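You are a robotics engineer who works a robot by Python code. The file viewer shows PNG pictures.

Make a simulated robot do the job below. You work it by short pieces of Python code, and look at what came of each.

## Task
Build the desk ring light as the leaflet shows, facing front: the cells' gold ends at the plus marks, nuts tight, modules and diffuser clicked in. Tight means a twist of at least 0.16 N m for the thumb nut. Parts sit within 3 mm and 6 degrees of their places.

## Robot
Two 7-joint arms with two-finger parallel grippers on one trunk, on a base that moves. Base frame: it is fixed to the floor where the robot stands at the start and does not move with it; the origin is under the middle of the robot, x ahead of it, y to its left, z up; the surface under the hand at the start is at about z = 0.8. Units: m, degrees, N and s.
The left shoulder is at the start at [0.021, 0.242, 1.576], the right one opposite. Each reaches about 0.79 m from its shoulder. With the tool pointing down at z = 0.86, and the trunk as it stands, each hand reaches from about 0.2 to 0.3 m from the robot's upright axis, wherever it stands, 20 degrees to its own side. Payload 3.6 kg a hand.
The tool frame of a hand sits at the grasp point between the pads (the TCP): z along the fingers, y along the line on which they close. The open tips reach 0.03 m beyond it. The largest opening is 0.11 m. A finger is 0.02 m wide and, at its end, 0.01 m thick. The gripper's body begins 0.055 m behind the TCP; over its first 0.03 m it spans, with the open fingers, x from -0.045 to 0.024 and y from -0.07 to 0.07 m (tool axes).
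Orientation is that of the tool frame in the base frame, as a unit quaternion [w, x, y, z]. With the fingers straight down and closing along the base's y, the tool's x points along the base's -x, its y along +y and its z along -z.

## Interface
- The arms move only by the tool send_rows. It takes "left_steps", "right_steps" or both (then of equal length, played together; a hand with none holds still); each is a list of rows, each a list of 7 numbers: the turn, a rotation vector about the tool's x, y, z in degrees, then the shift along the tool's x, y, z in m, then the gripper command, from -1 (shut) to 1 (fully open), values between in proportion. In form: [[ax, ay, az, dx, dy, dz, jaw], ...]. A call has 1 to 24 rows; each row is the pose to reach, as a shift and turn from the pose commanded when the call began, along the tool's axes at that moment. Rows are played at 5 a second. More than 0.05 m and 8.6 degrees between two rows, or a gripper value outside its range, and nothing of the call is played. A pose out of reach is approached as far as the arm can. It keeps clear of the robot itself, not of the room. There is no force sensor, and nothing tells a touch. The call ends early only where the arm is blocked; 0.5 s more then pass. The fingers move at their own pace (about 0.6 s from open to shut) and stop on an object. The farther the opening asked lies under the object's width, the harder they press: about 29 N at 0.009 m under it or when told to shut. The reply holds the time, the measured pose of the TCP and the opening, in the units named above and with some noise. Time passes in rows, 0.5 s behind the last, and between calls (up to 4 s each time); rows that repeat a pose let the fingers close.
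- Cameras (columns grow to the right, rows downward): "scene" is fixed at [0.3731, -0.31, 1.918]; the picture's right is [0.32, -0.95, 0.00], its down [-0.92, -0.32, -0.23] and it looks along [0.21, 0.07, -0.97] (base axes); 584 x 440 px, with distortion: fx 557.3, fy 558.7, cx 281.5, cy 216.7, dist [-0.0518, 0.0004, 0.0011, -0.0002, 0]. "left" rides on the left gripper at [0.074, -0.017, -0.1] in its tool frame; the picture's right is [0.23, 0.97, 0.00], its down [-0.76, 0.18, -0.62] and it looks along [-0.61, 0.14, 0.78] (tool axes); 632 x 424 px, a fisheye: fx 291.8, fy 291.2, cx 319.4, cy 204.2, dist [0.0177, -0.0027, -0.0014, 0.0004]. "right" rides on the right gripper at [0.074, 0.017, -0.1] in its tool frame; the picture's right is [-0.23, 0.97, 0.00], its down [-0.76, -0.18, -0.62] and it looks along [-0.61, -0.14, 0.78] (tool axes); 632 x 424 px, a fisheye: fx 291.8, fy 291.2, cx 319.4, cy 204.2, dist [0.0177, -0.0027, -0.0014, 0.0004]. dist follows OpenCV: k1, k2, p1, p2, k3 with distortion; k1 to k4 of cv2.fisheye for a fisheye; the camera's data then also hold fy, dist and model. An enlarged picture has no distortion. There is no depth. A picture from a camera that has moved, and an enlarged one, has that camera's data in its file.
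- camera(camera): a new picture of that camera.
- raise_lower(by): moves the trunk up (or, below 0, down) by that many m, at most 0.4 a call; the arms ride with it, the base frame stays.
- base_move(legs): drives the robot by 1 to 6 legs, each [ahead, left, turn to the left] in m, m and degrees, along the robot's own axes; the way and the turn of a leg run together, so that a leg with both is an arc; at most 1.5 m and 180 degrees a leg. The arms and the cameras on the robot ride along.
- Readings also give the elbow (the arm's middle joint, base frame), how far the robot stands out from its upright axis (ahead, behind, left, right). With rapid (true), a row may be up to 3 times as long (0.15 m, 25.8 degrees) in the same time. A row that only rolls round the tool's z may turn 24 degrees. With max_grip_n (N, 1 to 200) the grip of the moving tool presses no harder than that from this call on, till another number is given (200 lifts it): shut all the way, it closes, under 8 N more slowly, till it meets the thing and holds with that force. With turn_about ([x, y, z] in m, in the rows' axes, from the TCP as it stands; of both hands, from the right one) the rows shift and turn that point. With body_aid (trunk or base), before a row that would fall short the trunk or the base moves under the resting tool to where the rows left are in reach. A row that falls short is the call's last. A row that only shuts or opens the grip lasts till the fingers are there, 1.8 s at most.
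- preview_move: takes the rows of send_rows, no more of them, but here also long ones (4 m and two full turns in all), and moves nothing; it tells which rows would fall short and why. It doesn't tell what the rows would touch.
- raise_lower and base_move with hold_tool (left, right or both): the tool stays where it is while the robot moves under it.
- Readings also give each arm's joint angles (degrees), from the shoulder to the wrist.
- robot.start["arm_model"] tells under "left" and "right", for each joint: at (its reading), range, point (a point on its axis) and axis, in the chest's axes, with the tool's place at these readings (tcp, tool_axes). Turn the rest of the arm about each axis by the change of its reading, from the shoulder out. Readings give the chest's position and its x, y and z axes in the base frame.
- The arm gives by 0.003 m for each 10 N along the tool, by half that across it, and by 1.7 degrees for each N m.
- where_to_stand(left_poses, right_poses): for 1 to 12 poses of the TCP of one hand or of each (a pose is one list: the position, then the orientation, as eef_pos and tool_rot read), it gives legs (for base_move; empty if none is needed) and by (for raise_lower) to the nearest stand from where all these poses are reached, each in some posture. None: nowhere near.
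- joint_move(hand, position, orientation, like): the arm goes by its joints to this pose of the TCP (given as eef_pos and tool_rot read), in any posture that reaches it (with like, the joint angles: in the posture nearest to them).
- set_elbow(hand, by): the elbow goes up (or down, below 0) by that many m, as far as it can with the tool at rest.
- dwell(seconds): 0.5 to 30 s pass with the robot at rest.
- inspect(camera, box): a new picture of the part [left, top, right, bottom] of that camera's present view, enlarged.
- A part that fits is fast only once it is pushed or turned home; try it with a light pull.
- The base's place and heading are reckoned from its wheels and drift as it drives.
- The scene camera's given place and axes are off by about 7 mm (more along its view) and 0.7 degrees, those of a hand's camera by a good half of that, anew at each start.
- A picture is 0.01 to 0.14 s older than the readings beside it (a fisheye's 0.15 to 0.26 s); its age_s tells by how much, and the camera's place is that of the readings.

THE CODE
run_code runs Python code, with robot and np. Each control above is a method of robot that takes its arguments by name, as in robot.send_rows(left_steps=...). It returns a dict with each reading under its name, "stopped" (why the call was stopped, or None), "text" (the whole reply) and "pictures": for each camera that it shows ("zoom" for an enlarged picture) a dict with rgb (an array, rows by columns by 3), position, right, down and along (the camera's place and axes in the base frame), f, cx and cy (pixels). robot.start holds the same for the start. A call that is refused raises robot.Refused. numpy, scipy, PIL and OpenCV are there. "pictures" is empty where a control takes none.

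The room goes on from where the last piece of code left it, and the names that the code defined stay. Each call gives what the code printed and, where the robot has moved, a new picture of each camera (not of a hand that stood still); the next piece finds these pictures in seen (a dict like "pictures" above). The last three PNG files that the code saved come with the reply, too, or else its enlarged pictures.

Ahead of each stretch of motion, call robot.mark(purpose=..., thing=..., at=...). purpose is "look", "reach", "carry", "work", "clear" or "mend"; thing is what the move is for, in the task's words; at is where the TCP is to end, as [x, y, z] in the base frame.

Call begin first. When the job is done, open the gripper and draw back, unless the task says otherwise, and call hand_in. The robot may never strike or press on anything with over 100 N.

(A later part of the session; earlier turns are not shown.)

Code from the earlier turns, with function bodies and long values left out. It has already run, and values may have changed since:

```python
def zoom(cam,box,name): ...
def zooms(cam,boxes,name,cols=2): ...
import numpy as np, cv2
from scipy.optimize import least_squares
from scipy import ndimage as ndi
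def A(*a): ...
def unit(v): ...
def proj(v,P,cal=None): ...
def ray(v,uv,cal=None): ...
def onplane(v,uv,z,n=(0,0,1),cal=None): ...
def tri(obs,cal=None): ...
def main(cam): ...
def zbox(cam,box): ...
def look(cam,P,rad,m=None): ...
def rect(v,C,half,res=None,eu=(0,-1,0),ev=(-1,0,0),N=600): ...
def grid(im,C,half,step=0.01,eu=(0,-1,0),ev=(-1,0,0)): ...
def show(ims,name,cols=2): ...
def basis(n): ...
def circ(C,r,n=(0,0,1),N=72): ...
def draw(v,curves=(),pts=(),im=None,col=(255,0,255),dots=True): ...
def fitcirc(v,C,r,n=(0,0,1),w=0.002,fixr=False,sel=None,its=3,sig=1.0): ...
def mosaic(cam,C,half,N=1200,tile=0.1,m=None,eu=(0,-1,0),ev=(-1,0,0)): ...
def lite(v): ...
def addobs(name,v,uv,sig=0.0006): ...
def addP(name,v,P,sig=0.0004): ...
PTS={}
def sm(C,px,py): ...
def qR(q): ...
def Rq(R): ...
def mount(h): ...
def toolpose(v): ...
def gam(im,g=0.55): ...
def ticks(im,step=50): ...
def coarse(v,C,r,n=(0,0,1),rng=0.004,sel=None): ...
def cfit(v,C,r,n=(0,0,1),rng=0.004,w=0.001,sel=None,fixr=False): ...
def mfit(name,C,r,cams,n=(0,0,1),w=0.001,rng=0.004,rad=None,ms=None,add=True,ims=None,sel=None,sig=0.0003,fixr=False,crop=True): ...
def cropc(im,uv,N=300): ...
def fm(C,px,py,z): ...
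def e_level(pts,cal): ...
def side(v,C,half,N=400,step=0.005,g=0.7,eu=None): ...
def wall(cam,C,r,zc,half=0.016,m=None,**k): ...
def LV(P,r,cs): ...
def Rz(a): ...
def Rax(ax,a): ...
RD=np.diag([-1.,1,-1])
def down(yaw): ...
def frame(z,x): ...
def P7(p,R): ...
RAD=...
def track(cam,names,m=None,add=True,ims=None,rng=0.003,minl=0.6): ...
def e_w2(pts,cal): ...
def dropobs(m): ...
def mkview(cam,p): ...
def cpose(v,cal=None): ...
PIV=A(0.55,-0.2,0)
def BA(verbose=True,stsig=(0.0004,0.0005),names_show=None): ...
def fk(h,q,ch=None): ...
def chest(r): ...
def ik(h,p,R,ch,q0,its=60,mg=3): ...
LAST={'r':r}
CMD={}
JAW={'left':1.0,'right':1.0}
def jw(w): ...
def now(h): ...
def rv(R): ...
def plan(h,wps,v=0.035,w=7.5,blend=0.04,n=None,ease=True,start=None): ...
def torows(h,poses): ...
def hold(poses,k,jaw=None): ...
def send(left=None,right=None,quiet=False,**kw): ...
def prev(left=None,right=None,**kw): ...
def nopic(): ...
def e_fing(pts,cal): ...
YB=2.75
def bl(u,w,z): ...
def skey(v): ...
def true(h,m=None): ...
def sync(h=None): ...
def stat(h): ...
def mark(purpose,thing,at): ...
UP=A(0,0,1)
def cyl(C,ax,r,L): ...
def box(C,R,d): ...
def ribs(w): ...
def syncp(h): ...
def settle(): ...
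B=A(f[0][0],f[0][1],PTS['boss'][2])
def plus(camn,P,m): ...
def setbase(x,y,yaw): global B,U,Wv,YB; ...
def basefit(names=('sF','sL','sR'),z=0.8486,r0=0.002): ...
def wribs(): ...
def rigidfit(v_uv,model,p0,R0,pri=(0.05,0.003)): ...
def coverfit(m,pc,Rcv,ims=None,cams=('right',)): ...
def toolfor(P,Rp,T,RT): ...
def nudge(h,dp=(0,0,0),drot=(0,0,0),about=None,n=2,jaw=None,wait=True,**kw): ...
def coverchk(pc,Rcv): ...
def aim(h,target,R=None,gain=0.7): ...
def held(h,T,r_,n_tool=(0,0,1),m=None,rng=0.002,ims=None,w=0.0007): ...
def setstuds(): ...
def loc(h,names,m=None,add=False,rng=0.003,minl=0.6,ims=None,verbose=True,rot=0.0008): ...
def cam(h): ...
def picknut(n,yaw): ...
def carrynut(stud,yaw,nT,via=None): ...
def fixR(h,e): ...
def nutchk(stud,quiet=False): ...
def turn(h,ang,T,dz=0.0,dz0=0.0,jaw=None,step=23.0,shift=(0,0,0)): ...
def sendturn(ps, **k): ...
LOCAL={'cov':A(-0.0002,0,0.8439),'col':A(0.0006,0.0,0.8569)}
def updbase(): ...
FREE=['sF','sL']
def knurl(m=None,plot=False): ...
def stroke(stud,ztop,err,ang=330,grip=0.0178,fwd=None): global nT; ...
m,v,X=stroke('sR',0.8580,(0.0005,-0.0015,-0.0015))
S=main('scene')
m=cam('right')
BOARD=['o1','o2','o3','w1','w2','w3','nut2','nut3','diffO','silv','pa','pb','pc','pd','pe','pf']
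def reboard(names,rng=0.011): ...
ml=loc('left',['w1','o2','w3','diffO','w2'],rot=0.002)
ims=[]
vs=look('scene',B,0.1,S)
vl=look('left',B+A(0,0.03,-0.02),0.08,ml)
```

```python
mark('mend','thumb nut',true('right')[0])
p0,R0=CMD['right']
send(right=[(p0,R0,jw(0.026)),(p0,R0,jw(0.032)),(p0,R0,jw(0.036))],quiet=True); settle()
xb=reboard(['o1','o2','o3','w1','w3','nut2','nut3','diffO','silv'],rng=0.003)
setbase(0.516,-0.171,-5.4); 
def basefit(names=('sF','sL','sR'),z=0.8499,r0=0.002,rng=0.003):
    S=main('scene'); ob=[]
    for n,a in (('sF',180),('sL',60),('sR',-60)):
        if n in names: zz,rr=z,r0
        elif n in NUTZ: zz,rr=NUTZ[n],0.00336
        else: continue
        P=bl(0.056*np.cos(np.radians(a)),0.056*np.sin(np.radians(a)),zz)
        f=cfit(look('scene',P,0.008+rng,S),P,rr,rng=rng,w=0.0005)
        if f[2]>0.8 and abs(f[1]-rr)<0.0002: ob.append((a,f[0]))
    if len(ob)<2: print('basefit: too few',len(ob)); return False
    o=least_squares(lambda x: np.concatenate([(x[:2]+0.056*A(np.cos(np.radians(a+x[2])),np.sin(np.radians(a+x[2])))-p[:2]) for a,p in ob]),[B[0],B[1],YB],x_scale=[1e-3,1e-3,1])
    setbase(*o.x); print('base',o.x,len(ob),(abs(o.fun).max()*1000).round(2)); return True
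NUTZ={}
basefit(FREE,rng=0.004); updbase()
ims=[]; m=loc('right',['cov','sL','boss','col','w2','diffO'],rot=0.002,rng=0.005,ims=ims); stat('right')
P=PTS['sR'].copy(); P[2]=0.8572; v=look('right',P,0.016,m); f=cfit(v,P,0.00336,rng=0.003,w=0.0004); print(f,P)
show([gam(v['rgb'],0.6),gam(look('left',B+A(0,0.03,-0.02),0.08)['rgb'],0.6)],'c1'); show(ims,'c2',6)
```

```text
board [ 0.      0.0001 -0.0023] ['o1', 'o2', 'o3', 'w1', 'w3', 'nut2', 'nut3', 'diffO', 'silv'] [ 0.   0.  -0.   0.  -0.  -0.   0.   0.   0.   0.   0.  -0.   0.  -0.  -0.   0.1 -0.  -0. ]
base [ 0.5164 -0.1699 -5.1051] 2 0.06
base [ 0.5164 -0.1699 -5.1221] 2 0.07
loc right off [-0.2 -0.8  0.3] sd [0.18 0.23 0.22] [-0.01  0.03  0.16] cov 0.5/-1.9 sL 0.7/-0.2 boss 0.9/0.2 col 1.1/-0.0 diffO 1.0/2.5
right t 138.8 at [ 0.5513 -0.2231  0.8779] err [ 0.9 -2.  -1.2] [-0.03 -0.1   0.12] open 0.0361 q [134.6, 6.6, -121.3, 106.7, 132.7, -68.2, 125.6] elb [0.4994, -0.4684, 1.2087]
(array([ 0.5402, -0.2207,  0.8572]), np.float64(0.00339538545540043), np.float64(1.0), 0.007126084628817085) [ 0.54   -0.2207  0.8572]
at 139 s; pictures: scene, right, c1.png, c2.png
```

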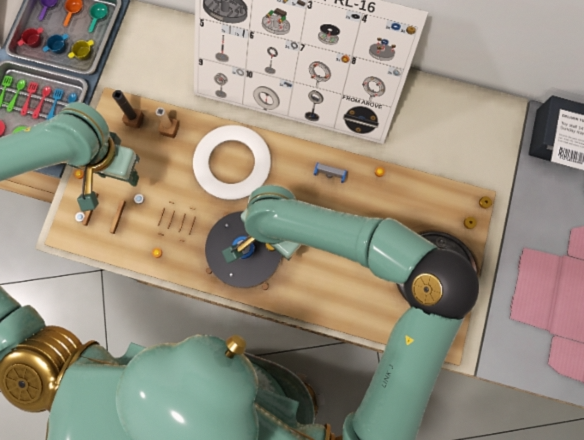

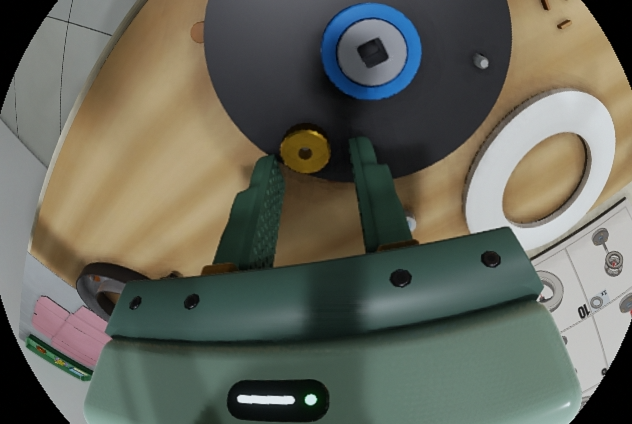

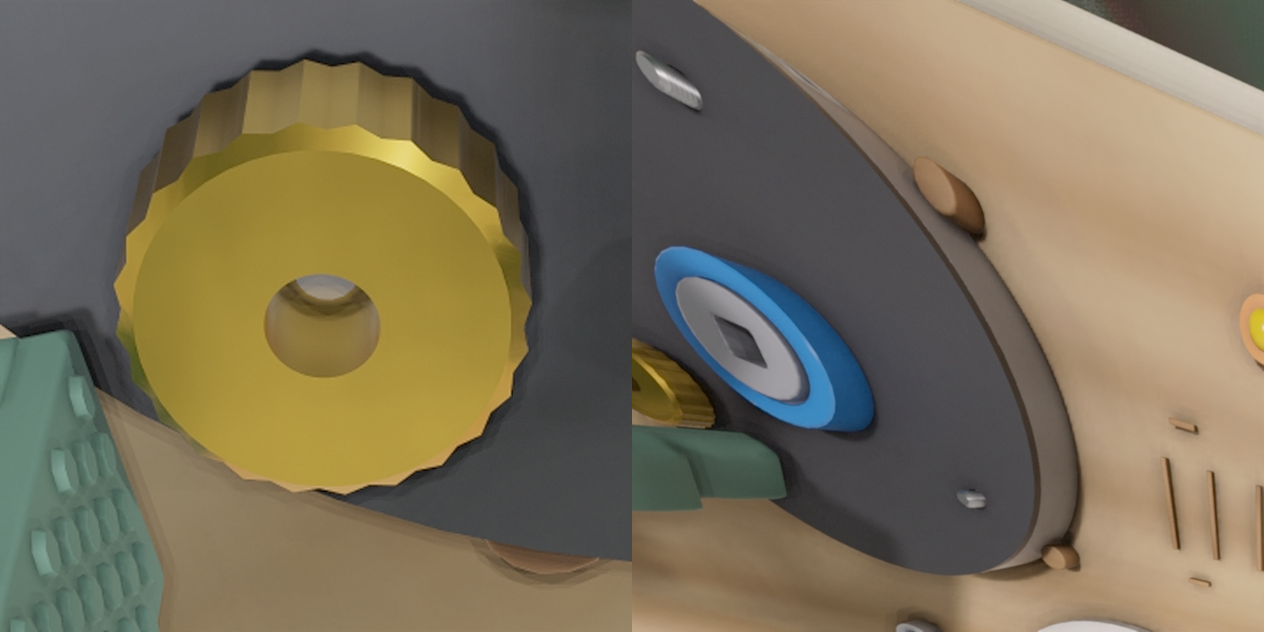

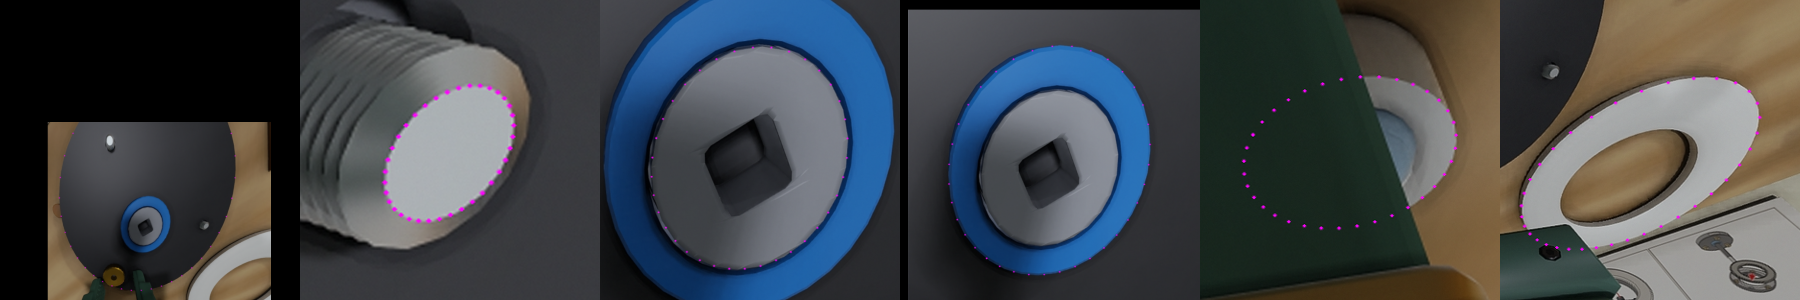

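```python
def gauge(v,C,n=(0,0,1),ims=None):
    """depth of the stud's tip under the nut's top face (C: the bore's centre), seen through the bore"""
    im=cv2.GaussianBlur(v['rgb'].astype(np.float32),(0,0),1.0); g=im[...,2]/(im[...,0]+5); n=A(n); best=[]
    ds=np.arange(0.006,0.0115,0.00002)
    for d in ds:
        a=circ(C-n*d,0.0019,n,120); b=circ(C-n*d,0.0021,n,120); ua=proj(v,a); ub=proj(v,b)
        ok=np.linalg.norm(onplane(v,ub,C,n)-C,axis=1)<0.0031
        best.append((ndi.map_coordinates(g,ua[ok].T[::-1],order=1)-ndi.map_coordinates(g,ub[ok].T[::-1],order=1)).sum()/max(ok.sum(),14))
    d=ds[int(np.argmax(best))]
    if ims is not None: ims.append(cropc(draw(v,[circ(C-n*d,0.002,n,24)],im=gam(v['rgb'],0.6)),proj(v,circ(C,0.0045))))
    return round(d*1000,2),round(float(max(best)),3)
ims=[]; print('gauge at the seat',gauge(v,f[0],ims=ims)); NUTZ['sR']=0.8572
def tonut(n,yaw,y0):
    global m
    p0,R0=CMD['right']; CMD['right']=(p0+A(0.0005,-0.0015,-0.001),R0); p0=CMD['right'][0]; g=A(PTS[n][0],PTS[n][1],0.8485)
    mark('reach','thumb nut',g)
    a=A(p0[0],p0[1],0.915); b=A(g[0],g[1],0.91); wp=[(p0+UP*0.018,None,None,0.6)]+[(a+(b-a)*s,down(y0+(yaw-y0)*k),jw(0.036)) for s,k in ((0.03,0.08),(0.5,0.52),(1,0.97))]+[(g+UP*0.014,down(yaw),None,0.6)]
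    ps=plan('right',wp,v=0.03,w=12,blend=0.015); r=prev(right=ps,rapid=True); assert 'every row' in r['text']
    send(right=ps,quiet=True,rapid=True); settle()
    m=loc('right',['nut2','nut3','pa','pb','pc','pd','o3'],rot=0.002,rng=0.005); stat('right')
y0=rv(CMD['right'][1]@RD)[2]; print(y0)
tonut('nut2',195,y0)
basefit(FREE); show(ims,'c1')
```

```text
gauge at the seat (np.float64(6.92), 0.32)
-21.999999999999964
23 rows: right hand would fall short: row 17, 18, 19, 20, 21, 22, 23 (row 17: joint 3, 7 at its end (1 is at the shoulder); short by 0.004 m and 79.0 degrees; another posture of the arm reaches the last pose; with body_aid the robot looks for a place from which the rows are in reach)
Traceback (most recent call last):
  File "code88", line 23, in <module>
    tonut('nut2',195,y0)
    ~~~~~^^^^^^^^^^^^^^^
  File "code88", line 19, in tonut
    ps=plan('right',wp,v=0.03,w=12,blend=0.015); r=prev(right=ps,rapid=True); assert 'every row' in r['text']
                                                                                     ^^^^^^^^^^^^^^^^^^^^^^^^
AssertionError
at 139 s; pictures: scene
```

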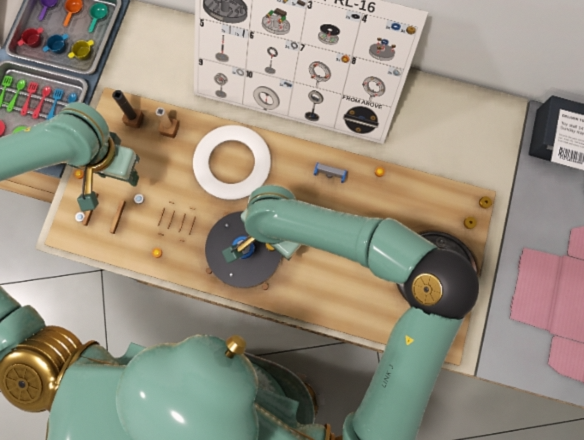

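```python
def pv(h,wps,**k):
    rows=torows(h,[(A(p),R,0.0) for p,R in wps]); r=robot.preview_move(**{h+'_steps':rows},**k); print(r['text']); return r
g=A(PTS['nut2'][0],PTS['nut2'][1],0.8485); p0=CMD['right'][0]; s=PTS['sL']+UP*0.035
for yp,ye in ((80,280),(100,280),(100,240),(60,240)):
    print(yp,ye); pv('right',[(p0+UP*0.035,down(-20)),((p0+g)/2+UP*0.05,down((yp-22)/2)),(g+UP*0.06,down(yp)),(g,down(yp)),(g+UP*0.06,down(yp)),(g*.67+s*.33+UP*0.05,down(yp+(ye-yp)*0.25)),(g*.33+s*.67+UP*0.05,down(yp+(ye-yp)*0.6)),(s+UP*0.03,down(ye)),(s,down(ye))])
nopic()
```

```text
80 280
right hand would fall short: row 7, 8 (row 7: joint 3, 5, 7 at its end (1 is at the shoulder); short by 0.028 m and 50.0 degrees; another posture of the arm reaches the last pose; with body_aid the robot looks for a place from which the rows are in reach)
100 280
right hand would fall short: row 7, 8 (row 7: joint 3, 5, 7 at its end (1 is at the shoulder); short by 0.023 m and 42.0 degrees; another posture of the arm reaches the last pose; with body_aid the robot looks for a place from which the rows are in reach)
100 240
right hand would fall short: row 7, 8, 9 (row 7: joint 3, 7 at its end (1 is at the shoulder); short by 0.035 m and 66.0 degrees; another posture of the arm reaches the last pose; with body_aid the robot looks for a place from which the rows are in reach)
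60 240
right hand would fall short: row 7, 8, 9 (row 7: joint 3, 7 at its end (1 is at the shoulder); short by 0.045 m and 82.0 degrees; another posture of the arm reaches the last pose; with body_aid the robot looks for a place from which the rows are in reach)
at 139 s; pictures: scene, x.png
```

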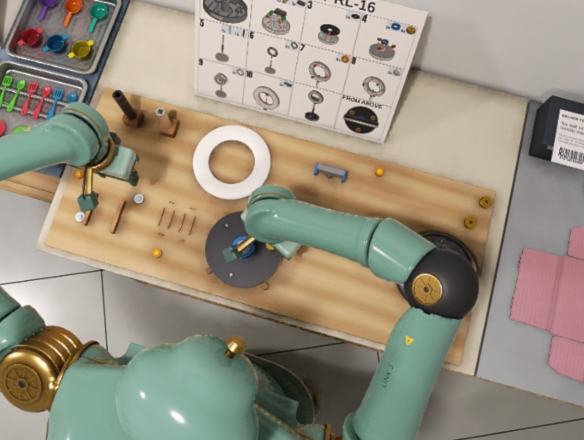

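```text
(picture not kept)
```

```python
def nutpath(n,yaw,y0,prof):
    p0,R0=CMD['right']; g=A(PTS[n][0],PTS[n][1],0.8485); a=A(p0[0],p0[1],0.915); b=A(g[0],g[1],0.91)
    wp=[(p0+UP*0.018,None,None,0.6)]+[(a+(b-a)*s,down(y0+(yaw-y0)*k),jw(0.036)) for s,k in prof]+[(g+UP*0.014,down(yaw),None,0.6)]
    return plan('right',wp,v=0.045,w=16,blend=0.015)
for prof in [((0.0,0.1),(0.08,0.5),(0.25,0.95),(1,1)),((0.0,0.1),(0.2,0.5),(0.5,0.95),(1,1))]:
    for yaw in (195,170):
        ps=nutpath('nut2',yaw,-22,prof); prev(right=ps,rapid=True)
nopic()
```

```text
24 rows: right hand would fall short: row 14, 15, 16, 17, 18, 19, 20, 21, 22, 23, 24 (row 14: joint 3, 7 at its end (1 is at the shoulder); short by 0.003 m and 79.0 degrees; another posture of the arm reaches the last pose; with body_aid the robot looks for a place from which the rows are in reach)
22 rows: right hand would fall short: row 13, 14, 15, 16, 17, 18, 19, 20, 21, 22 (row 13: joint 3, 7 at its end (1 is at the shoulder); short by 0.005 m and 92.0 degrees; another posture of the arm reaches the last pose; with body_aid the robot looks for a place from which the rows are in reach)
22 rows: right hand would fall short: row 14, 15, 16, 17, 18, 19, 20, 21, 22 (row 14: joint 3, 7 at its end (1 is at the shoulder); short by 0.004 m and 82.0 degrees; another posture of the arm reaches the last pose; with body_aid the robot looks for a place from which the rows are in reach)
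20 rows: right hand would fall short: row 13, 14, 15, 16, 17, 18, 19, 20 (row 13: joint 3, 7 at its end (1 is at the shoulder); short by 0.006 m and 92.0 degrees; another posture of the arm reaches the last pose; with body_aid the robot looks for a place from which the rows are in reach)
at 139 s; pictures: scene, x.png
```

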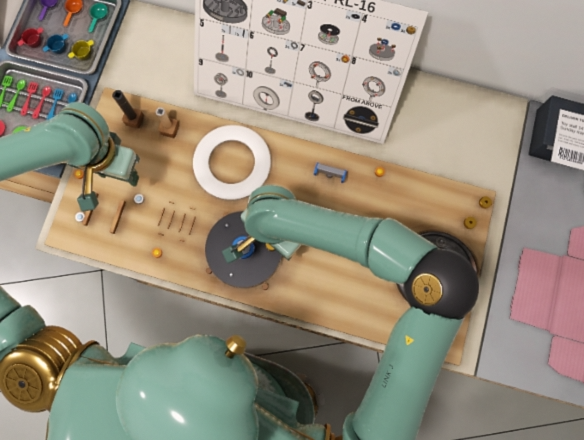

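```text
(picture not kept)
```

```python
def torows(h,poses):
    p0,R0=CMD[h]; rows=[]; last=np.zeros(3)
    for p,R,j in poses:
        v=rv(R0.T@R); a=np.linalg.norm(v)
        if a>1e-6: v=min((v*(a+360*k)/a for k in (-1,0,1)),key=lambda c:np.linalg.norm(c-last))
        elif np.linalg.norm(last)>180: v=unit(last)*360
        last=v; rows.append([float(x) for x in np.r_[v,R0.T@(p-p0),j]])
    return rows
def sendturn(ps): send(right=ps,quiet=True,rapid=True)
def tonut(n,yaw,y0):
    global m
    p0=CMD['right'][0]; g=A(PTS[n][0],PTS[n][1],0.8485)
    mark('reach','thumb nut',g)
    a=A(p0[0],p0[1],0.915); b=A(g[0],g[1],0.91); wp=[(p0+UP*0.018,None,None,0.6)]+[(a+(b-a)*s,down(y0+(yaw-y0)*k),jw(0.036)) for s,k in ((0.02,0.1),(0.4,0.55),(1,0.97))]+[(g+UP*0.014,down(yaw),None,0.6)]
    ps=plan('right',wp,v=0.03,w=13,blend=0.015); r=prev(right=ps,rapid=True); assert 'every row' in r['text']
    send(right=ps,quiet=True,rapid=True); settle()
    m=loc('right',['nut2','nut3','pa','pb','pc','pd','o3'],rot=0.002,rng=0.005); stat('right')
tonut('nut2',195,-22)
basefit(FREE); show(ims,'c1')
```

```text
23 rows: every row is in reach
loc right off [-0.3 -0.5  0.8] sd [0.22 0.26 0.29] [-0.1   0.07  0.01] nut2 0.7/0.2 nut3 0.6/0.2 pa 0.3/-0.1 pc 0.1/-0.1 o3 0.5/-0.5
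right t 144.4 at [ 0.7078 -0.5817  0.8636] err [-3.7  0.   1.1] [-0.11  0.09 -0.18] open 0.0361 q [91.0, 49.8, -69.7, 77.8, 119.6, -119.5, -128.7] elb [0.4375, -0.6791, 1.024]
base [ 0.5164 -0.1699 -5.1386] 3 0.1
at 144 s; pictures: scene, right, c1.png
```

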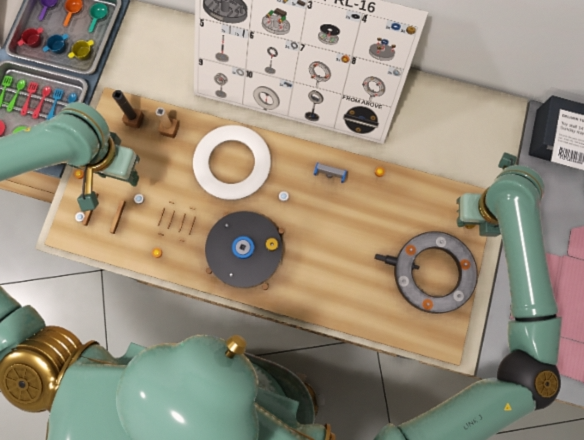

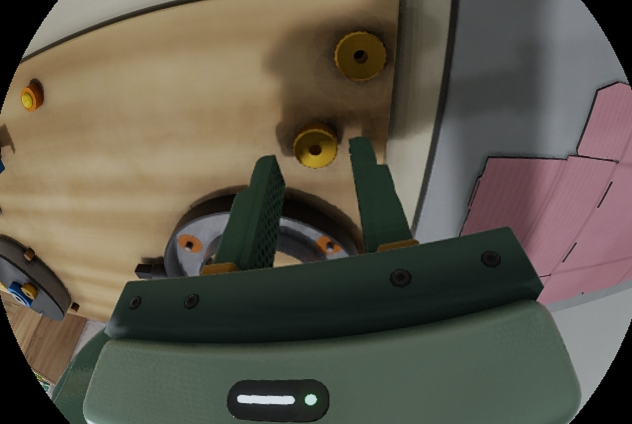

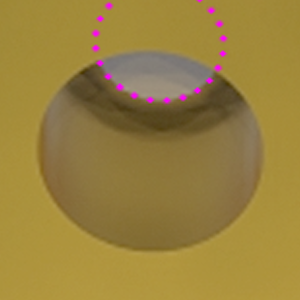

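```python
updbase()
def picknut(n):
    g=A(PTS[n][0],PTS[n][1],0.8485); aim('right',g,gain=0.9)
    ps=plan('right',[(g,None,None)],n=3); ps=hold(ps,1,jw(0.0178)); ps=hold(ps,2)
    send(right=ps,quiet=True); m=cam('right'); p,R=true('right',m); print('open',LAST['r']['right_opening'],p)
    a,b=held('right',(0,0,0.021),0.011,m=m,rng=0.003); a,b=held('right',a,0.00336,m=m,w=0.0004,rng=0.001)
    assert 0.02<LAST['r']['right_opening']<0.026
    PTS.pop(n); return a
nT=picknut('nut2')
carrynut('sL',305,nT)
LM=['cov','sL','sF','sR','boss','col','w2','diffO','w1','o1','nR','nL']
def updbase():
    basefit(FREE); setstuds()
    for n,q in LOCAL.items(): PTS[n]=bl(*q)
    for n in NUTZ: PTS['n'+n[1]]=A(PTS[n][0],PTS[n][1],NUTZ[n]); RAD['n'+n[1]]=0.00338
def nutchk(stud,quiet=False):
    m=loc('right',[n for n in LM if n in PTS and n!=stud and n not in NUTZ],rot=0.002,verbose=not quiet); p,R=true('right',m)
    P=p+R@nT; v=look('right',P,0.016,m); f=cfit(v,P,0.00336,n=R[:,2],rng=0.004,w=0.0004); o=cpose(v)[0]
    a=R.T@(f[0]-p); d=unit(f[0]-o); s=PTS[stud]
    k=((s-o)[:2]@d[:2])/(d[:2]@d[:2]); X=o+k*d
    print('nut in tool',(a*1000).round(2),'r %.2f inl %.2f'%(f[1]*1000,f[2]),'nut-stud',((f[0]-s)*1000).round(2),'top if on axis %.4f'%X[2],'side',(np.linalg.norm((X-s)[:2])*1000).round(2),'tcp-cmd',((p-CMD['right'][0])*1000).round(1),'q7',LAST['r']['right_joint angles'][6],'tilt',rv(R@CMD['right'][1].T).round(2),'gauge',gauge(v,X))
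    return m,v,X
FREE=['sF']; updbase(); m,v,X=nutchk('sL'); stat('right')
show([gam(v['rgb'],0.6),gam(look('left',PTS['sL'],0.02)['rgb'],0.6)],'c1')
```

```text
base [ 0.5164 -0.1699 -5.139 ] 3 0.1
open 0.0228 [ 0.713  -0.579   0.8477]
held: in plane [-0.36  0.14 21.  ] r 10.99 inl 0.62 by radius [-0.41  0.13 21.08]
held: in plane [-0.35  0.15 21.  ] r 3.39 inl 0.99 by radius [ 0.4   0.35 19.78]
19 rows: every row is in reach
base [ 0.5164 -0.1699 -5.136 ] 2 0.08
no landmarks
nut in tool [-0.35  0.15 21.  ] r 3.39 inl 0.95 nut-stud [ 3.67  2.18 12.46] top if on axis 0.8612 side 4.2 tcp-cmd [ 3.6  2.3 -3.9] q7 -163.8 tilt [-0.17 -0.3  -0.23] gauge (np.float64(7.64), 0.005)
right t 151.0 at [ 0.5519 -0.1216  0.8834] err [ 3.6  2.3 -3.9] [-0.17 -0.3  -0.23] open 0.0228 q [90.6, -5.7, -73.6, 88.6, 125.3, -136.5, -163.8] elb [0.5209, -0.401, 0.9961]
at 151 s; pictures: scene, right, c1.png
```

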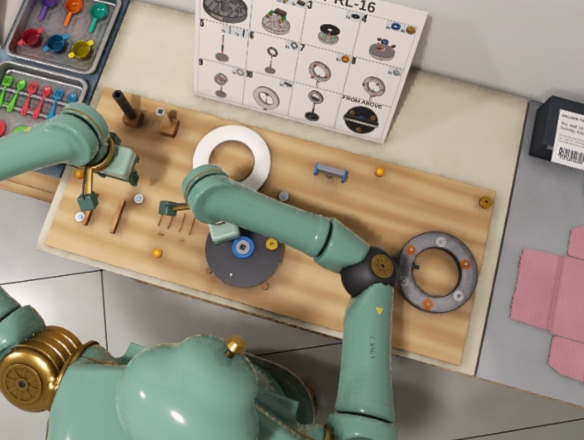

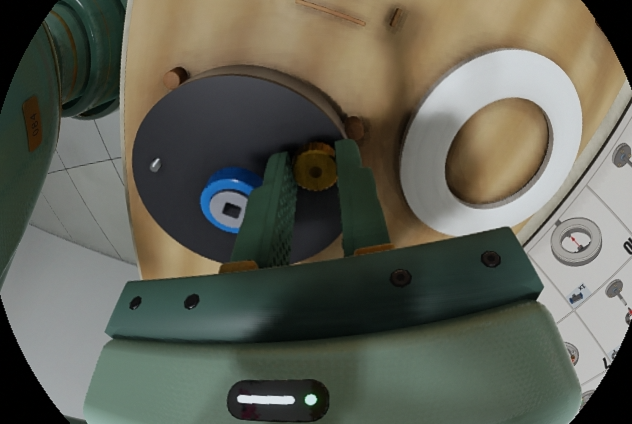

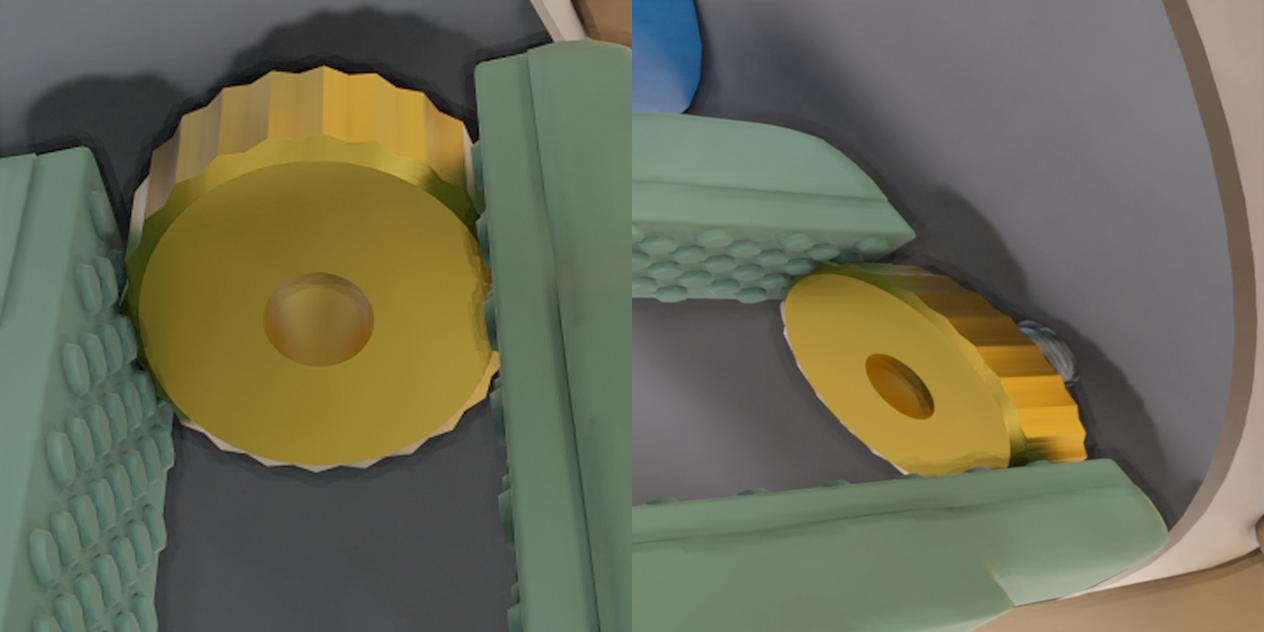

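```python
ims=[]
m=loc('right',['cov','sF','boss','col','diffO'],rot=0.002,rng=0.007,minl=0.45,ims=ims); stat('right')
ml=loc('left',['w1','o2','w3','diffO','w2','boss'],rot=0.002)
p,R=true('right',m)
X,r_=mfit('n',p+R@nT,0.00338,('left','right'),ms={'left':ml,'right':m},rng=0.004,w=0.0004,add=False,ims=ims)
print(((X-PTS['sL'])*1000).round(2),R.T@(X-p)); print(LAST['r']['chest position'])
show(ims,'c1',4)
```

```text
loc right off [-1.2 -1.3  1.8] sd [0.34 0.5  0.18] [-0.28 -0.13  0.06] cov 3.2/1.0 sF 0.3/-0.1 boss 0.5/1.2 col 0.5/1.9 diffO 1.5/0.1
right t 151.0 at [ 0.5506 -0.123   0.8851] err [ 2.3  0.9 -2.2] [-0.44 -0.43 -0.17] open 0.0228 q [90.6, -5.7, -73.6, 88.6, 125.3, -136.5, -163.8] elb [0.5209, -0.401, 0.9961]
loc left off [-0.2  0.   0.1] sd [0.34 0.36 0.21] [-0.05  0.05  0.02] w1 0.3/-0.3 o2 0.5/-0.3 w3 0.2/-0.3 diffO 0.6/-0.5 w2 0.5/-0.2 boss 0.8/0.4
n        [ 0.5513 -0.1234  0.8651] r [3.37 3.39] err [0.03, 0.03] inl [1.0, 0.95]
[ 2.68  0.66 15.25] [-0.0005  0.0003  0.02  ]
[0.2021, -0.2159, 1.0739]
at 151 s; pictures: c1.png
```

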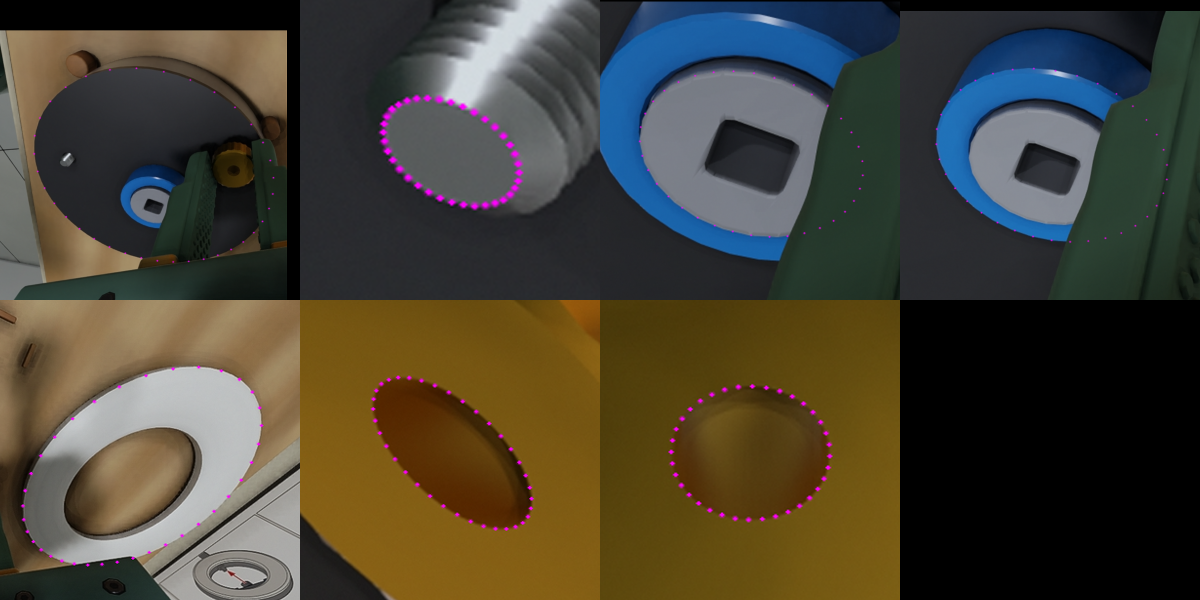

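```python
nT=A(-0.0005,0.0002,0.02); fixR('right',(-0.25,-0.25,-0.1))
def seatnut(stud,X,yaw,gain=0.9):
    e=X-PTS[stud]; p0,R0=CMD['right']; j=JAW['right']; Rn=down(yaw); d=A(-e[0],-e[1],0)*gain; dz=-(e[2]-0.013)-0.0018
    send(right=[(p0+d+UP*dz*0.15,Rn,j),(p0+d+UP*dz*0.55,Rn,j),(p0+d+UP*dz,Rn,j)],quiet=True); settle()
def nut2cam(stud,ims=None):
    m=loc('right',[n for n in LM if n in PTS and n!=stud and n not in NUTZ],rot=0.002,rng=0.006,minl=0.45); p,R=true('right',m)
    X,r_=mfit('n',p+R@nT,0.00338,('left','right'),ms={'left':cam('left'),'right':m},rng=0.003,w=0.0004,add=False,ims=ims)
    print('nut-stud',((X-PTS[stud])*1000).round(2),'in tool',(R.T@(X-p)*1000).round(2),'tcp-cmd',((p-CMD['right'][0])*1000).round(1)); return X
seatnut('sL',X,305); updbase(); ims=[]; X=nut2cam('sL',ims); show(ims,'c1')
```

```text
base [ 0.5163 -0.1706 -5.3014] 2 0.08
loc right off [-0.1 -1.1  1.1] sd [0.31 0.38 0.16] [-0.12 -0.1   0.01] cov 3.1/-0.0 sF 0.9/-0.1 boss 0.9/0.5 col 1.0/1.4 diffO 0.6/0.1
n        [ 0.549  -0.1253  0.8602] r [3.39 3.42] err [0.1, 0.1] inl [1.0, 1.0]
nut-stud [ 0.37 -0.38 10.27] in tool [-1.02  0.16 21.63] tcp-cmd [ 2.4 -0.1 -1.5]
at 152 s; pictures: scene, right, c1.png
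```

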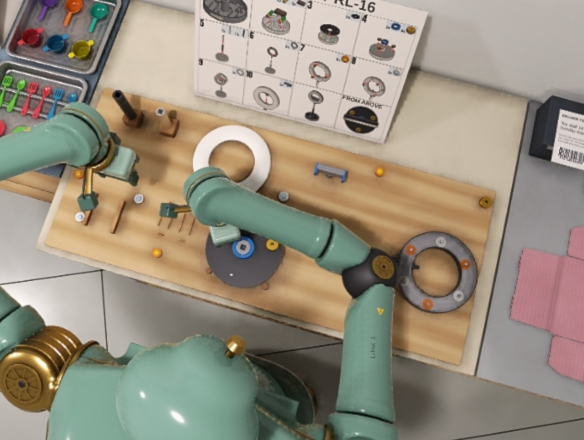

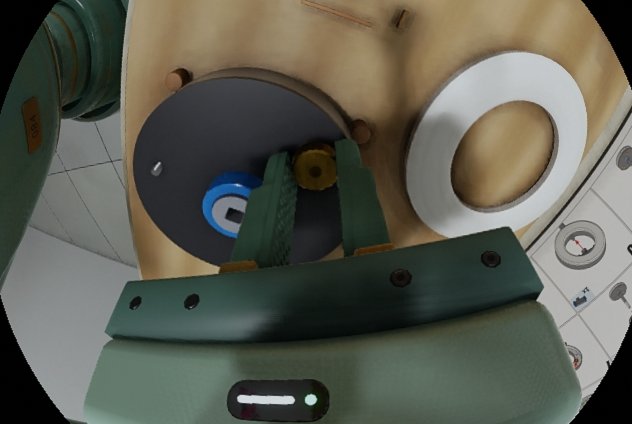

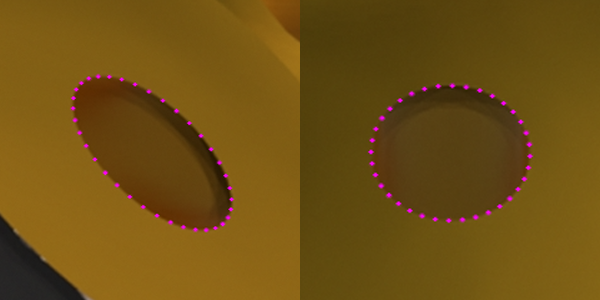

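```python
LL=['w1','o2','w3','diffO','w2','boss']
def nut2cam(stud,ims=None):
    m=loc('right',[n for n in LM if n in PTS and n!=stud and n not in NUTZ],rot=0.002,rng=0.006,minl=0.45,verbose=False); p,R=true('right',m)
    P=p+R@nT; v=look('right',P,0.016,m); f=cfit(v,P,0.00338,n=R[:,2],rng=0.004,w=0.0004); o=cpose(v)[0]; d=unit(f[0]-o); s=PTS[stud]
    X=o+d*(((s-o)[:2]@d[:2])/(d[:2]@d[:2])); g=gauge(v,X,ims=ims); e=p-CMD['right'][0]
    print('top %.4f'%X[2],'side',(np.linalg.norm((X-s)[:2])*1000).round(2),'in tool',(R.T@(X-p)*1000).round(1),'tcp-cmd',(e*1000).round(1),'tilt',rv(R@CMD['right'][1].T).round(2),'gauge',g,'knurl',knurl(m),'q7',LAST['r']['right_joint angles'][6],'open',LAST['r']['right_opening'])
    return X,g,e
def regrip(stud,ztop,err,ang,grip=0.0178):
    global nT
    p0,R0=CMD['right']; tgt=A(PTS[stud][0],PTS[stud][1],ztop+0.0205)-A(err)
    mark('work','thumb nut',tgt+A(err))
    ps=[(p0,R0,jw(0.032))]*2; JAW['right']=jw(0.032)
    ps+=turn('right',-ang,A(0,0,0),shift=tgt-p0); ps=hold(ps,1); ps=hold(ps,2,jw(grip))
    sendturn(ps); nT=A(0,0,0.0205)
def screw(a):
    sendturn(turn('right',a,A(nT[0],nT[1],0),dz=-0.001*a/360)); settle(); updbase()
mark('work','thumb nut',true('right')[0]-UP*0.002)
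nT=A(-0.0006,0.0002,0.0205); ims=[]
sendturn(turn('right',330,nT,dz=-0.0009,dz0=-0.001)); settle(); updbase()
X,g,e=nut2cam('sL',ims)
show(ims,'c1')
```

```text
base [ 0.5163 -0.1702 -5.3603] 2 0.08
top 0.8602 side 0.13 in tool [-0.4  0.1 20.1] tcp-cmd [ 2.6  0.4 -1. ] tilt [ 0.12 -0.16 -0.2 ] gauge (np.float64(8.38), 0.0) knurl (23, -1.8, np.float64(0.109)) q7 131.2 open 0.0228
at 157 s; pictures: scene, right, c1.png
```

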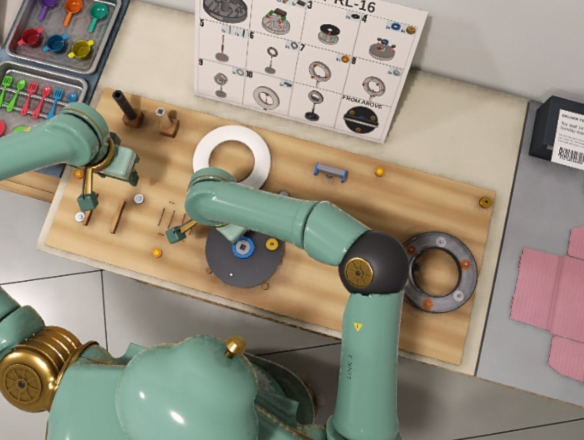

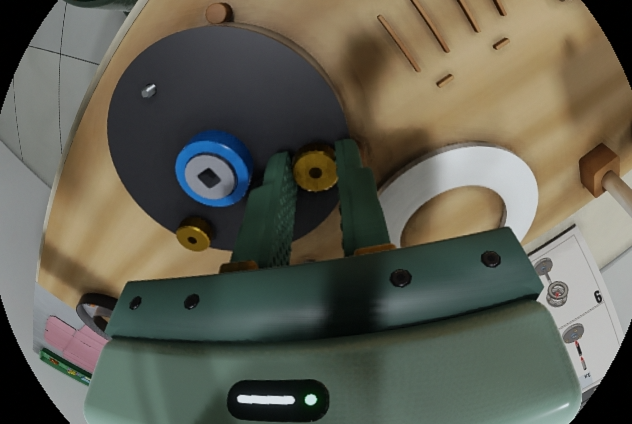

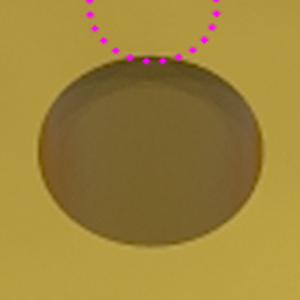

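```python
ims=[]
for i in range(2):
    err=A(0.0025,0.0002,-0.0012)
    regrip('sL',X[2],err,330); screw(330); X,g,e=nut2cam('sL',ims)
    if X[2]<0.8586: break
show(ims,'c1')
```

```text
base [ 0.5161 -0.1702 -5.2996] 2 0.08
top 0.8593 side 0.1 in tool [ 0.9  0.1 20. ] tcp-cmd [ 3.2 -0.2 -1.7] tilt [ 0.17  0.1  -0.34] gauge (np.float64(7.62), 0.006) knurl (23, -1.5, np.float64(0.107)) q7 130.7 open 0.0228
base [ 0.517  -0.1704 -4.6214] 2 0.08
top 0.8582 side 0.23 in tool [-0.4  0.  20.1] tcp-cmd [ 2.6  0.6 -1.8] tilt [ 0.17 -0.03 -0.15] gauge (np.float64(7.92), 0.079) knurl (23, -1.1, np.float64(0.091)) q7 129.9 open 0.0228
at 175 s; pictures: scene, c1.png
```

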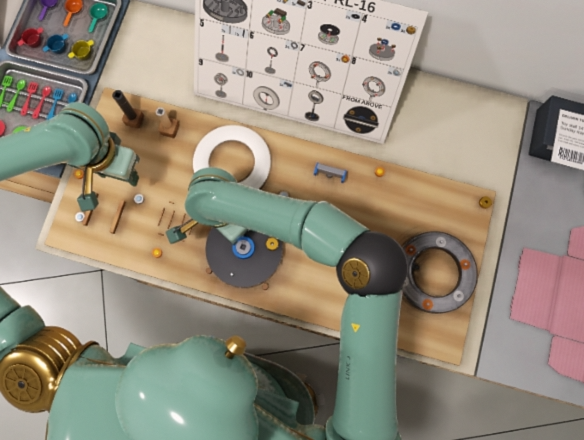

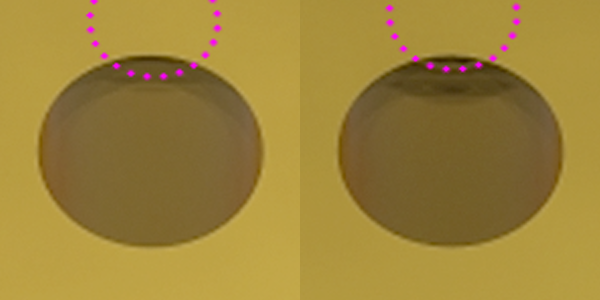

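```python
ims=[]; err=A(0.0028,0.0002,-0.0015)
regrip('sL',X[2],err,300); screw(300); X,g,e=nut2cam('sL',ims)
show(ims,'c1')
```

```text
base [ 0.5165 -0.1703 -4.6453] 2 0.08
top 0.8574 side 0.23 in tool [ 0.4  0.1 19.6] tcp-cmd [ 3.   0.1 -2.3] tilt [ 0.19  0.25 -0.03] gauge (np.float64(7.12), 0.085) knurl (23, -1.0, np.float64(0.091)) q7 130.6 open 0.0228
at 183 s; pictures: scene, c1.png
```

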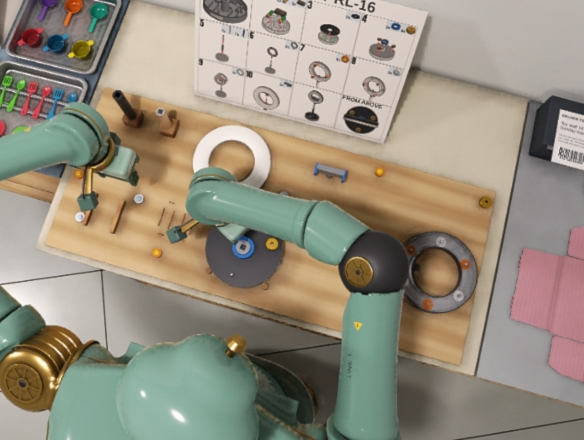

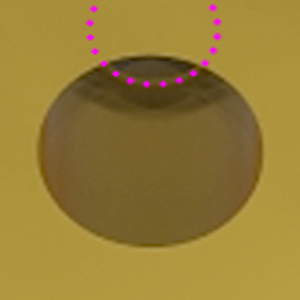

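```python
def yawof(h): return rv(CMD[h][1]@RD)[2]
def tstep(stud,a,ims=None):
    p0,R0=CMD['right']; j=JAW['right']; n=max(1,int(np.ceil(a/15)))
    send(right=[(p0-UP*0.001*a/360*k/n,Rz(-a*k/n)@R0,j) for k in range(1,n+1)],quiet=True); settle(); updbase(); print('yaw %.0f'%yawof('right'),end=' '); return nut2cam(stud,ims)
ims=[]; err=A(0.003,0.0001,-0.002)
regrip('sL',X[2],err,150); X,g,e=tstep('sL',40,ims); k0=knurl()[1]; y0=YB
for i in range(4):
    X,g,e=tstep('sL',15,ims); k=knurl()[1]
    if abs((k-k0+7.5)%15-7.5)>1.5 or abs(YB-y0)>1.0: break
show(ims,'c1',5)
```

```text
base [ 0.5158 -0.1705 -4.3322] 2 0.08
yaw 85 top 0.8571 side 0.0 in tool [ 1.7  0.3 21.2] tcp-cmd [ 2.4  1.6 -1.5] tilt [ 0.18  0.16 -0.06] gauge (np.float64(7.0), 0.053) knurl (23, -1.6, np.float64(0.115)) q7 37.2 open 0.0228
base [ 0.5158 -0.1705 -4.3262] 2 0.08
yaw 70 top 0.8572 side 0.03 in tool [ 1.7  0.4 21.1] tcp-cmd [ 2.9  1.5 -1.4] tilt [0.19 0.09 0.13] gauge (np.float64(6.98), 0.054) knurl (23, -1.5, np.float64(0.119)) q7 50.1 open 0.0228
base [ 0.5159 -0.1704 -4.3867] 2 0.09
yaw 55 top 0.8572 side 0.01 in tool [ 1.7  0.3 21.1] tcp-cmd [ 3.4  1.2 -1.4] tilt [0.19 0.03 0.07] gauge (np.float64(6.9), 0.056) knurl (23, -1.5, np.float64(0.119)) q7 63.3 open 0.0228
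base [ 0.516  -0.1703 -4.408 ] 2 0.08
yaw 40 top 0.8571 side 0.1 in tool [ 1.7  0.5 21. ] tcp-cmd [ 4.1  0.8 -1.6] tilt [0.1  0.41 0.08] gauge (np.float64(6.88), 0.058) knurl (24, -1.5, np.float64(0.116)) q7 75.9 open 0.0228
base [ 0.516  -0.1703 -4.4184] 2 0.08
yaw 25 top 0.8571 side 0.09 in tool [ 1.6  0.3 20.9] tcp-cmd [ 3.9  0.3 -1.7] tilt [0.27 0.23 0.11] gauge (np.float64(6.8), 0.048) knurl (23, -1.6, np.float64(0.11)) q7 88.8 open 0.0228
at 192 s; pictures: scene, right, c1.png
```

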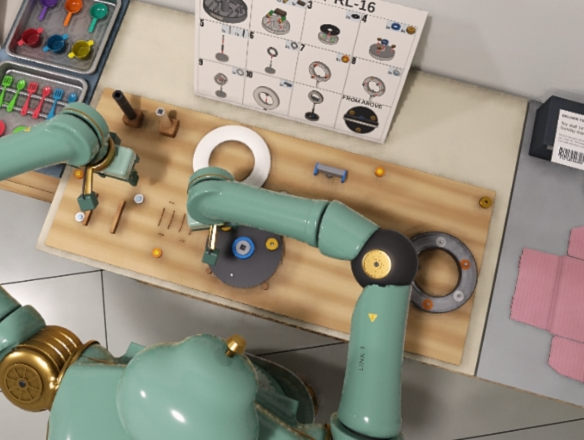

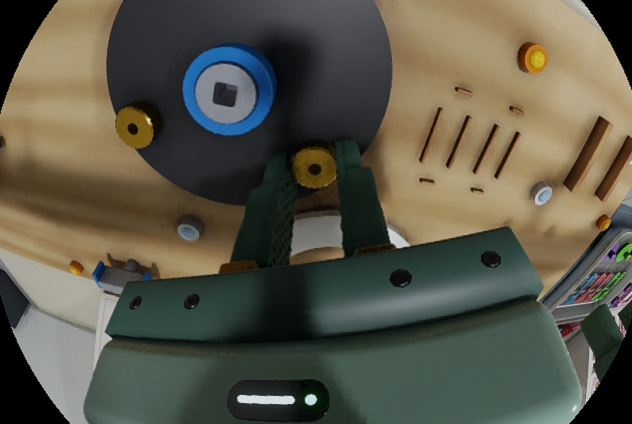

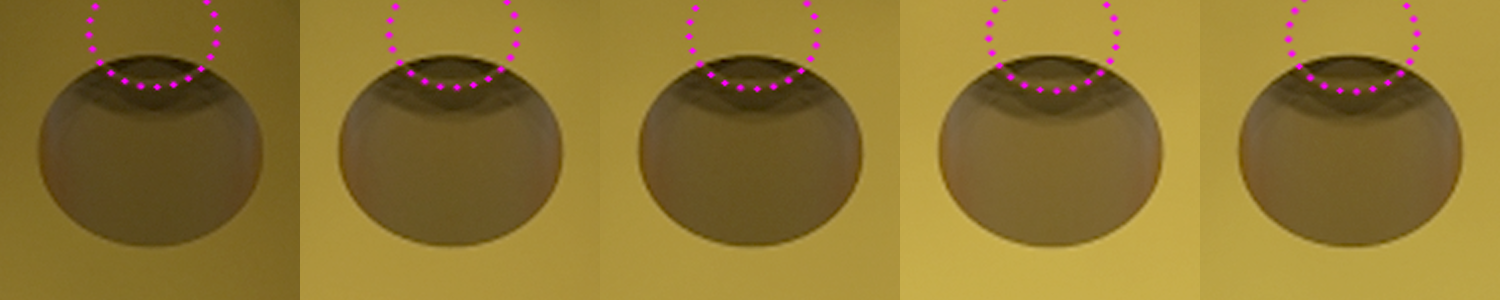

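```python
ims=[]; k0=knurl()[1]; y0=YB
for i in range(4):
    X,g,e=tstep('sL',20,ims); k=knurl()[1]
    if abs((k-k0+7.5)%15-7.5)>1.0 or abs(YB-y0)>0.7: break
show(ims,'c1',5)
```

```text
base [ 0.5159 -0.1704 -4.3936] 2 0.08
yaw 5 top 0.8571 side 0.01 in tool [ 1.6  0.4 20.9] tcp-cmd [ 3.9 -0.2 -1.6] tilt [ 0.29  0.15 -0.21] gauge (np.float64(6.78), 0.064) knurl (24, -1.3, np.float64(0.107)) q7 106.1 open 0.0228
base [ 0.516  -0.1702 -4.1896] 2 0.08
yaw -15 top 0.8571 side 0.17 in tool [ 1.4  0.2 21. ] tcp-cmd [ 3.5 -0.  -1.5] tilt [ 0.17 -0.09 -0.12] gauge (np.float64(6.98), 0.205) knurl (24, -1.3, np.float64(0.098)) q7 122.9 open 0.0228
base [ 0.5159 -0.1703 -4.2917] 2 0.08
yaw -35 top 0.8572 side 0.28 in tool [ 1.1  0.  21. ] tcp-cmd [ 3.3 -0.3 -1.3] tilt [0.16 0.32 0.03] gauge (np.float64(6.74), 0.062) knurl (24, -2.6, np.float64(0.092)) q7 138.8 open 0.0228
base [ 0.516  -0.1707 -5.5716] 2 0.08
yaw -55 top 0.8569 side 0.13 in tool [-1.2  0.1 20.7] tcp-cmd [ 2.7  0.1 -1.8] tilt [ 0.1   0.3  -0.02] gauge (np.float64(6.64), 0.055) knurl (23, -3.0, np.float64(0.086)) q7 154.7 open 0.023
at 197 s; pictures: scene, right, c1.png
```

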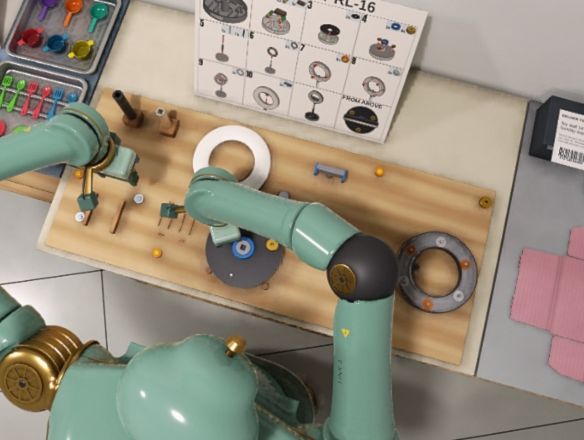

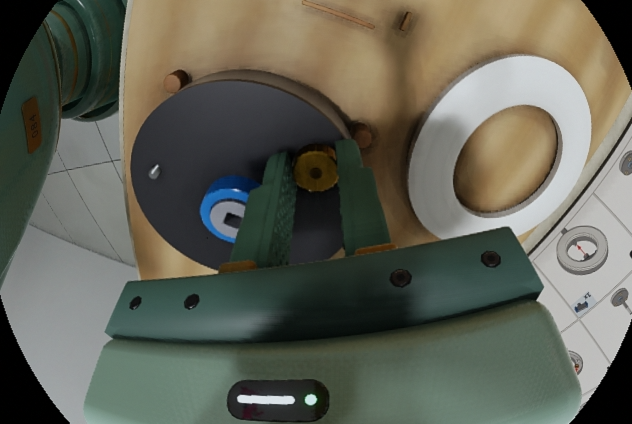

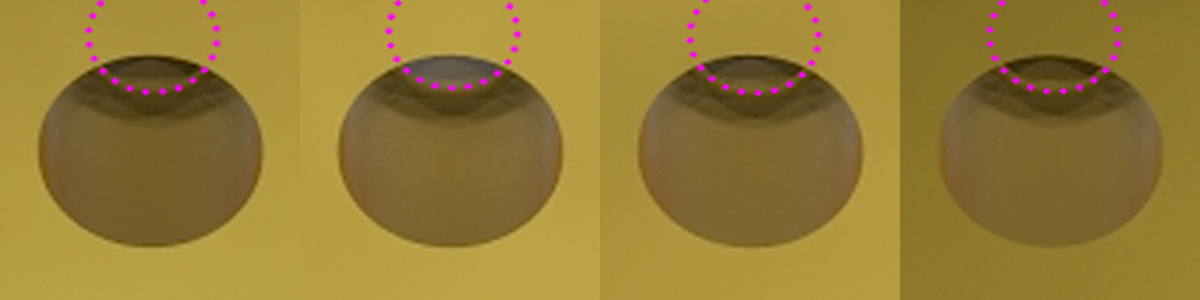

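```python
p0,R0=CMD['right']; j=jw(0.013); ims=[]
send(right=[(p0,R0,j),(p0,Rz(-5)@R0,j),(p0,Rz(-10)@R0,j)],quiet=True)
m=cam('right'); print('right after: knurl',knurl(m),rv(true('right',m)[1]@CMD['right'][1].T).round(2),LAST['r']['right_joint angles'])
settle(); updbase(); X,g,e=nut2cam('sL',ims); print(LAST['r']['right_joint angles'])
xb=reboard(['o1','o2','o3','w1','w3','nut3','silv'],rng=0.003)
show(ims,'c1')
```

```text
right after: knurl (23, 4.7, np.float64(0.089)) [ 0.29  0.29 -0.2 ] [137.5, -12.7, -123.3, 89.5, 147.2, -65.3, 162.5]
base [ 0.5158 -0.1706 -6.8342] 2 0.08
top 0.8566 side 0.25 in tool [-2.2  0.1 21.1] tcp-cmd [ 3.3  0.4 -1.7] tilt [ 0.08  0.2  -0.18] gauge (np.float64(6.62), 0.049) knurl (23, 3.3, np.float64(0.091)) q7 162.5 open 0.0224
[137.5, -12.7, -123.3, 89.5, 147.2, -65.3, 162.5]
board [-0.      0.     -0.0001] ['o1', 'o2', 'o3', 'w1', 'w3', 'nut3', 'silv'] [ 0. -0. -0. -0. -0. -0.  0.  0. -0.  0.  0. -0. -0. -0.]
at 199 s; pictures: scene, right, c1.png
```

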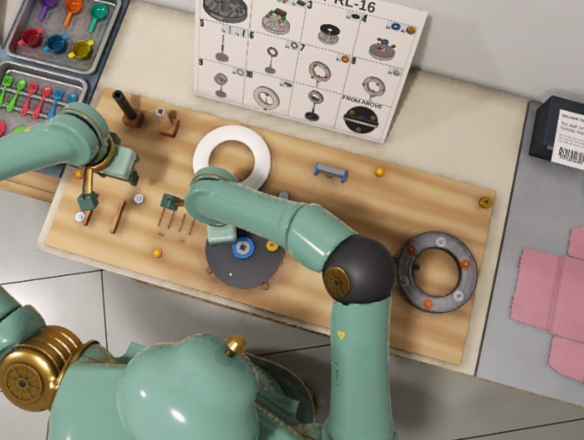

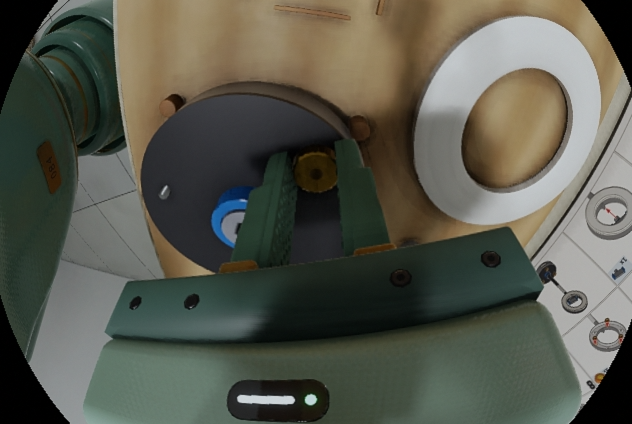

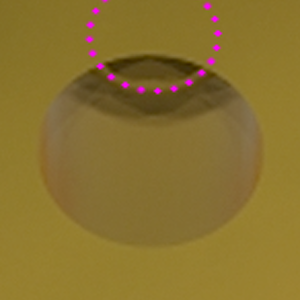

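```python
NUTZ['sL']=0.8571
p0,R0=CMD['right']; mark('clear','thumb nut',true('right')[0]+UP*0.03)
send(right=[(p0,R0,jw(0.036))],quiet=True)
errB=A(0.003,0.0003,-0.0016)   # the command's offset at the base
tonut('nut3',185,-65)
basefit(FREE); nopic()
```

```text
27 rows: every row is in reach
loc right off [-1.2 -0.1 -0.1] sd [0.4  0.3  0.48] [-0.12  0.02 -0.09] nut3 0.5/0.1 o3 0.6/-0.3
right t 206.0 at [ 0.7641 -0.6006  0.8576] err [ 1.8  0.7 -4.9] [0.27 0.32 0.03] open 0.0355 q [91.6, 37.4, -63.0, 52.0, 111.6, -120.6, -133.3] elb [0.4796, -0.6303, 1.0212]
base [ 0.5157 -0.1706 -6.822 ] 3 0.12
at 206 s; pictures: scene, right, x.png
```

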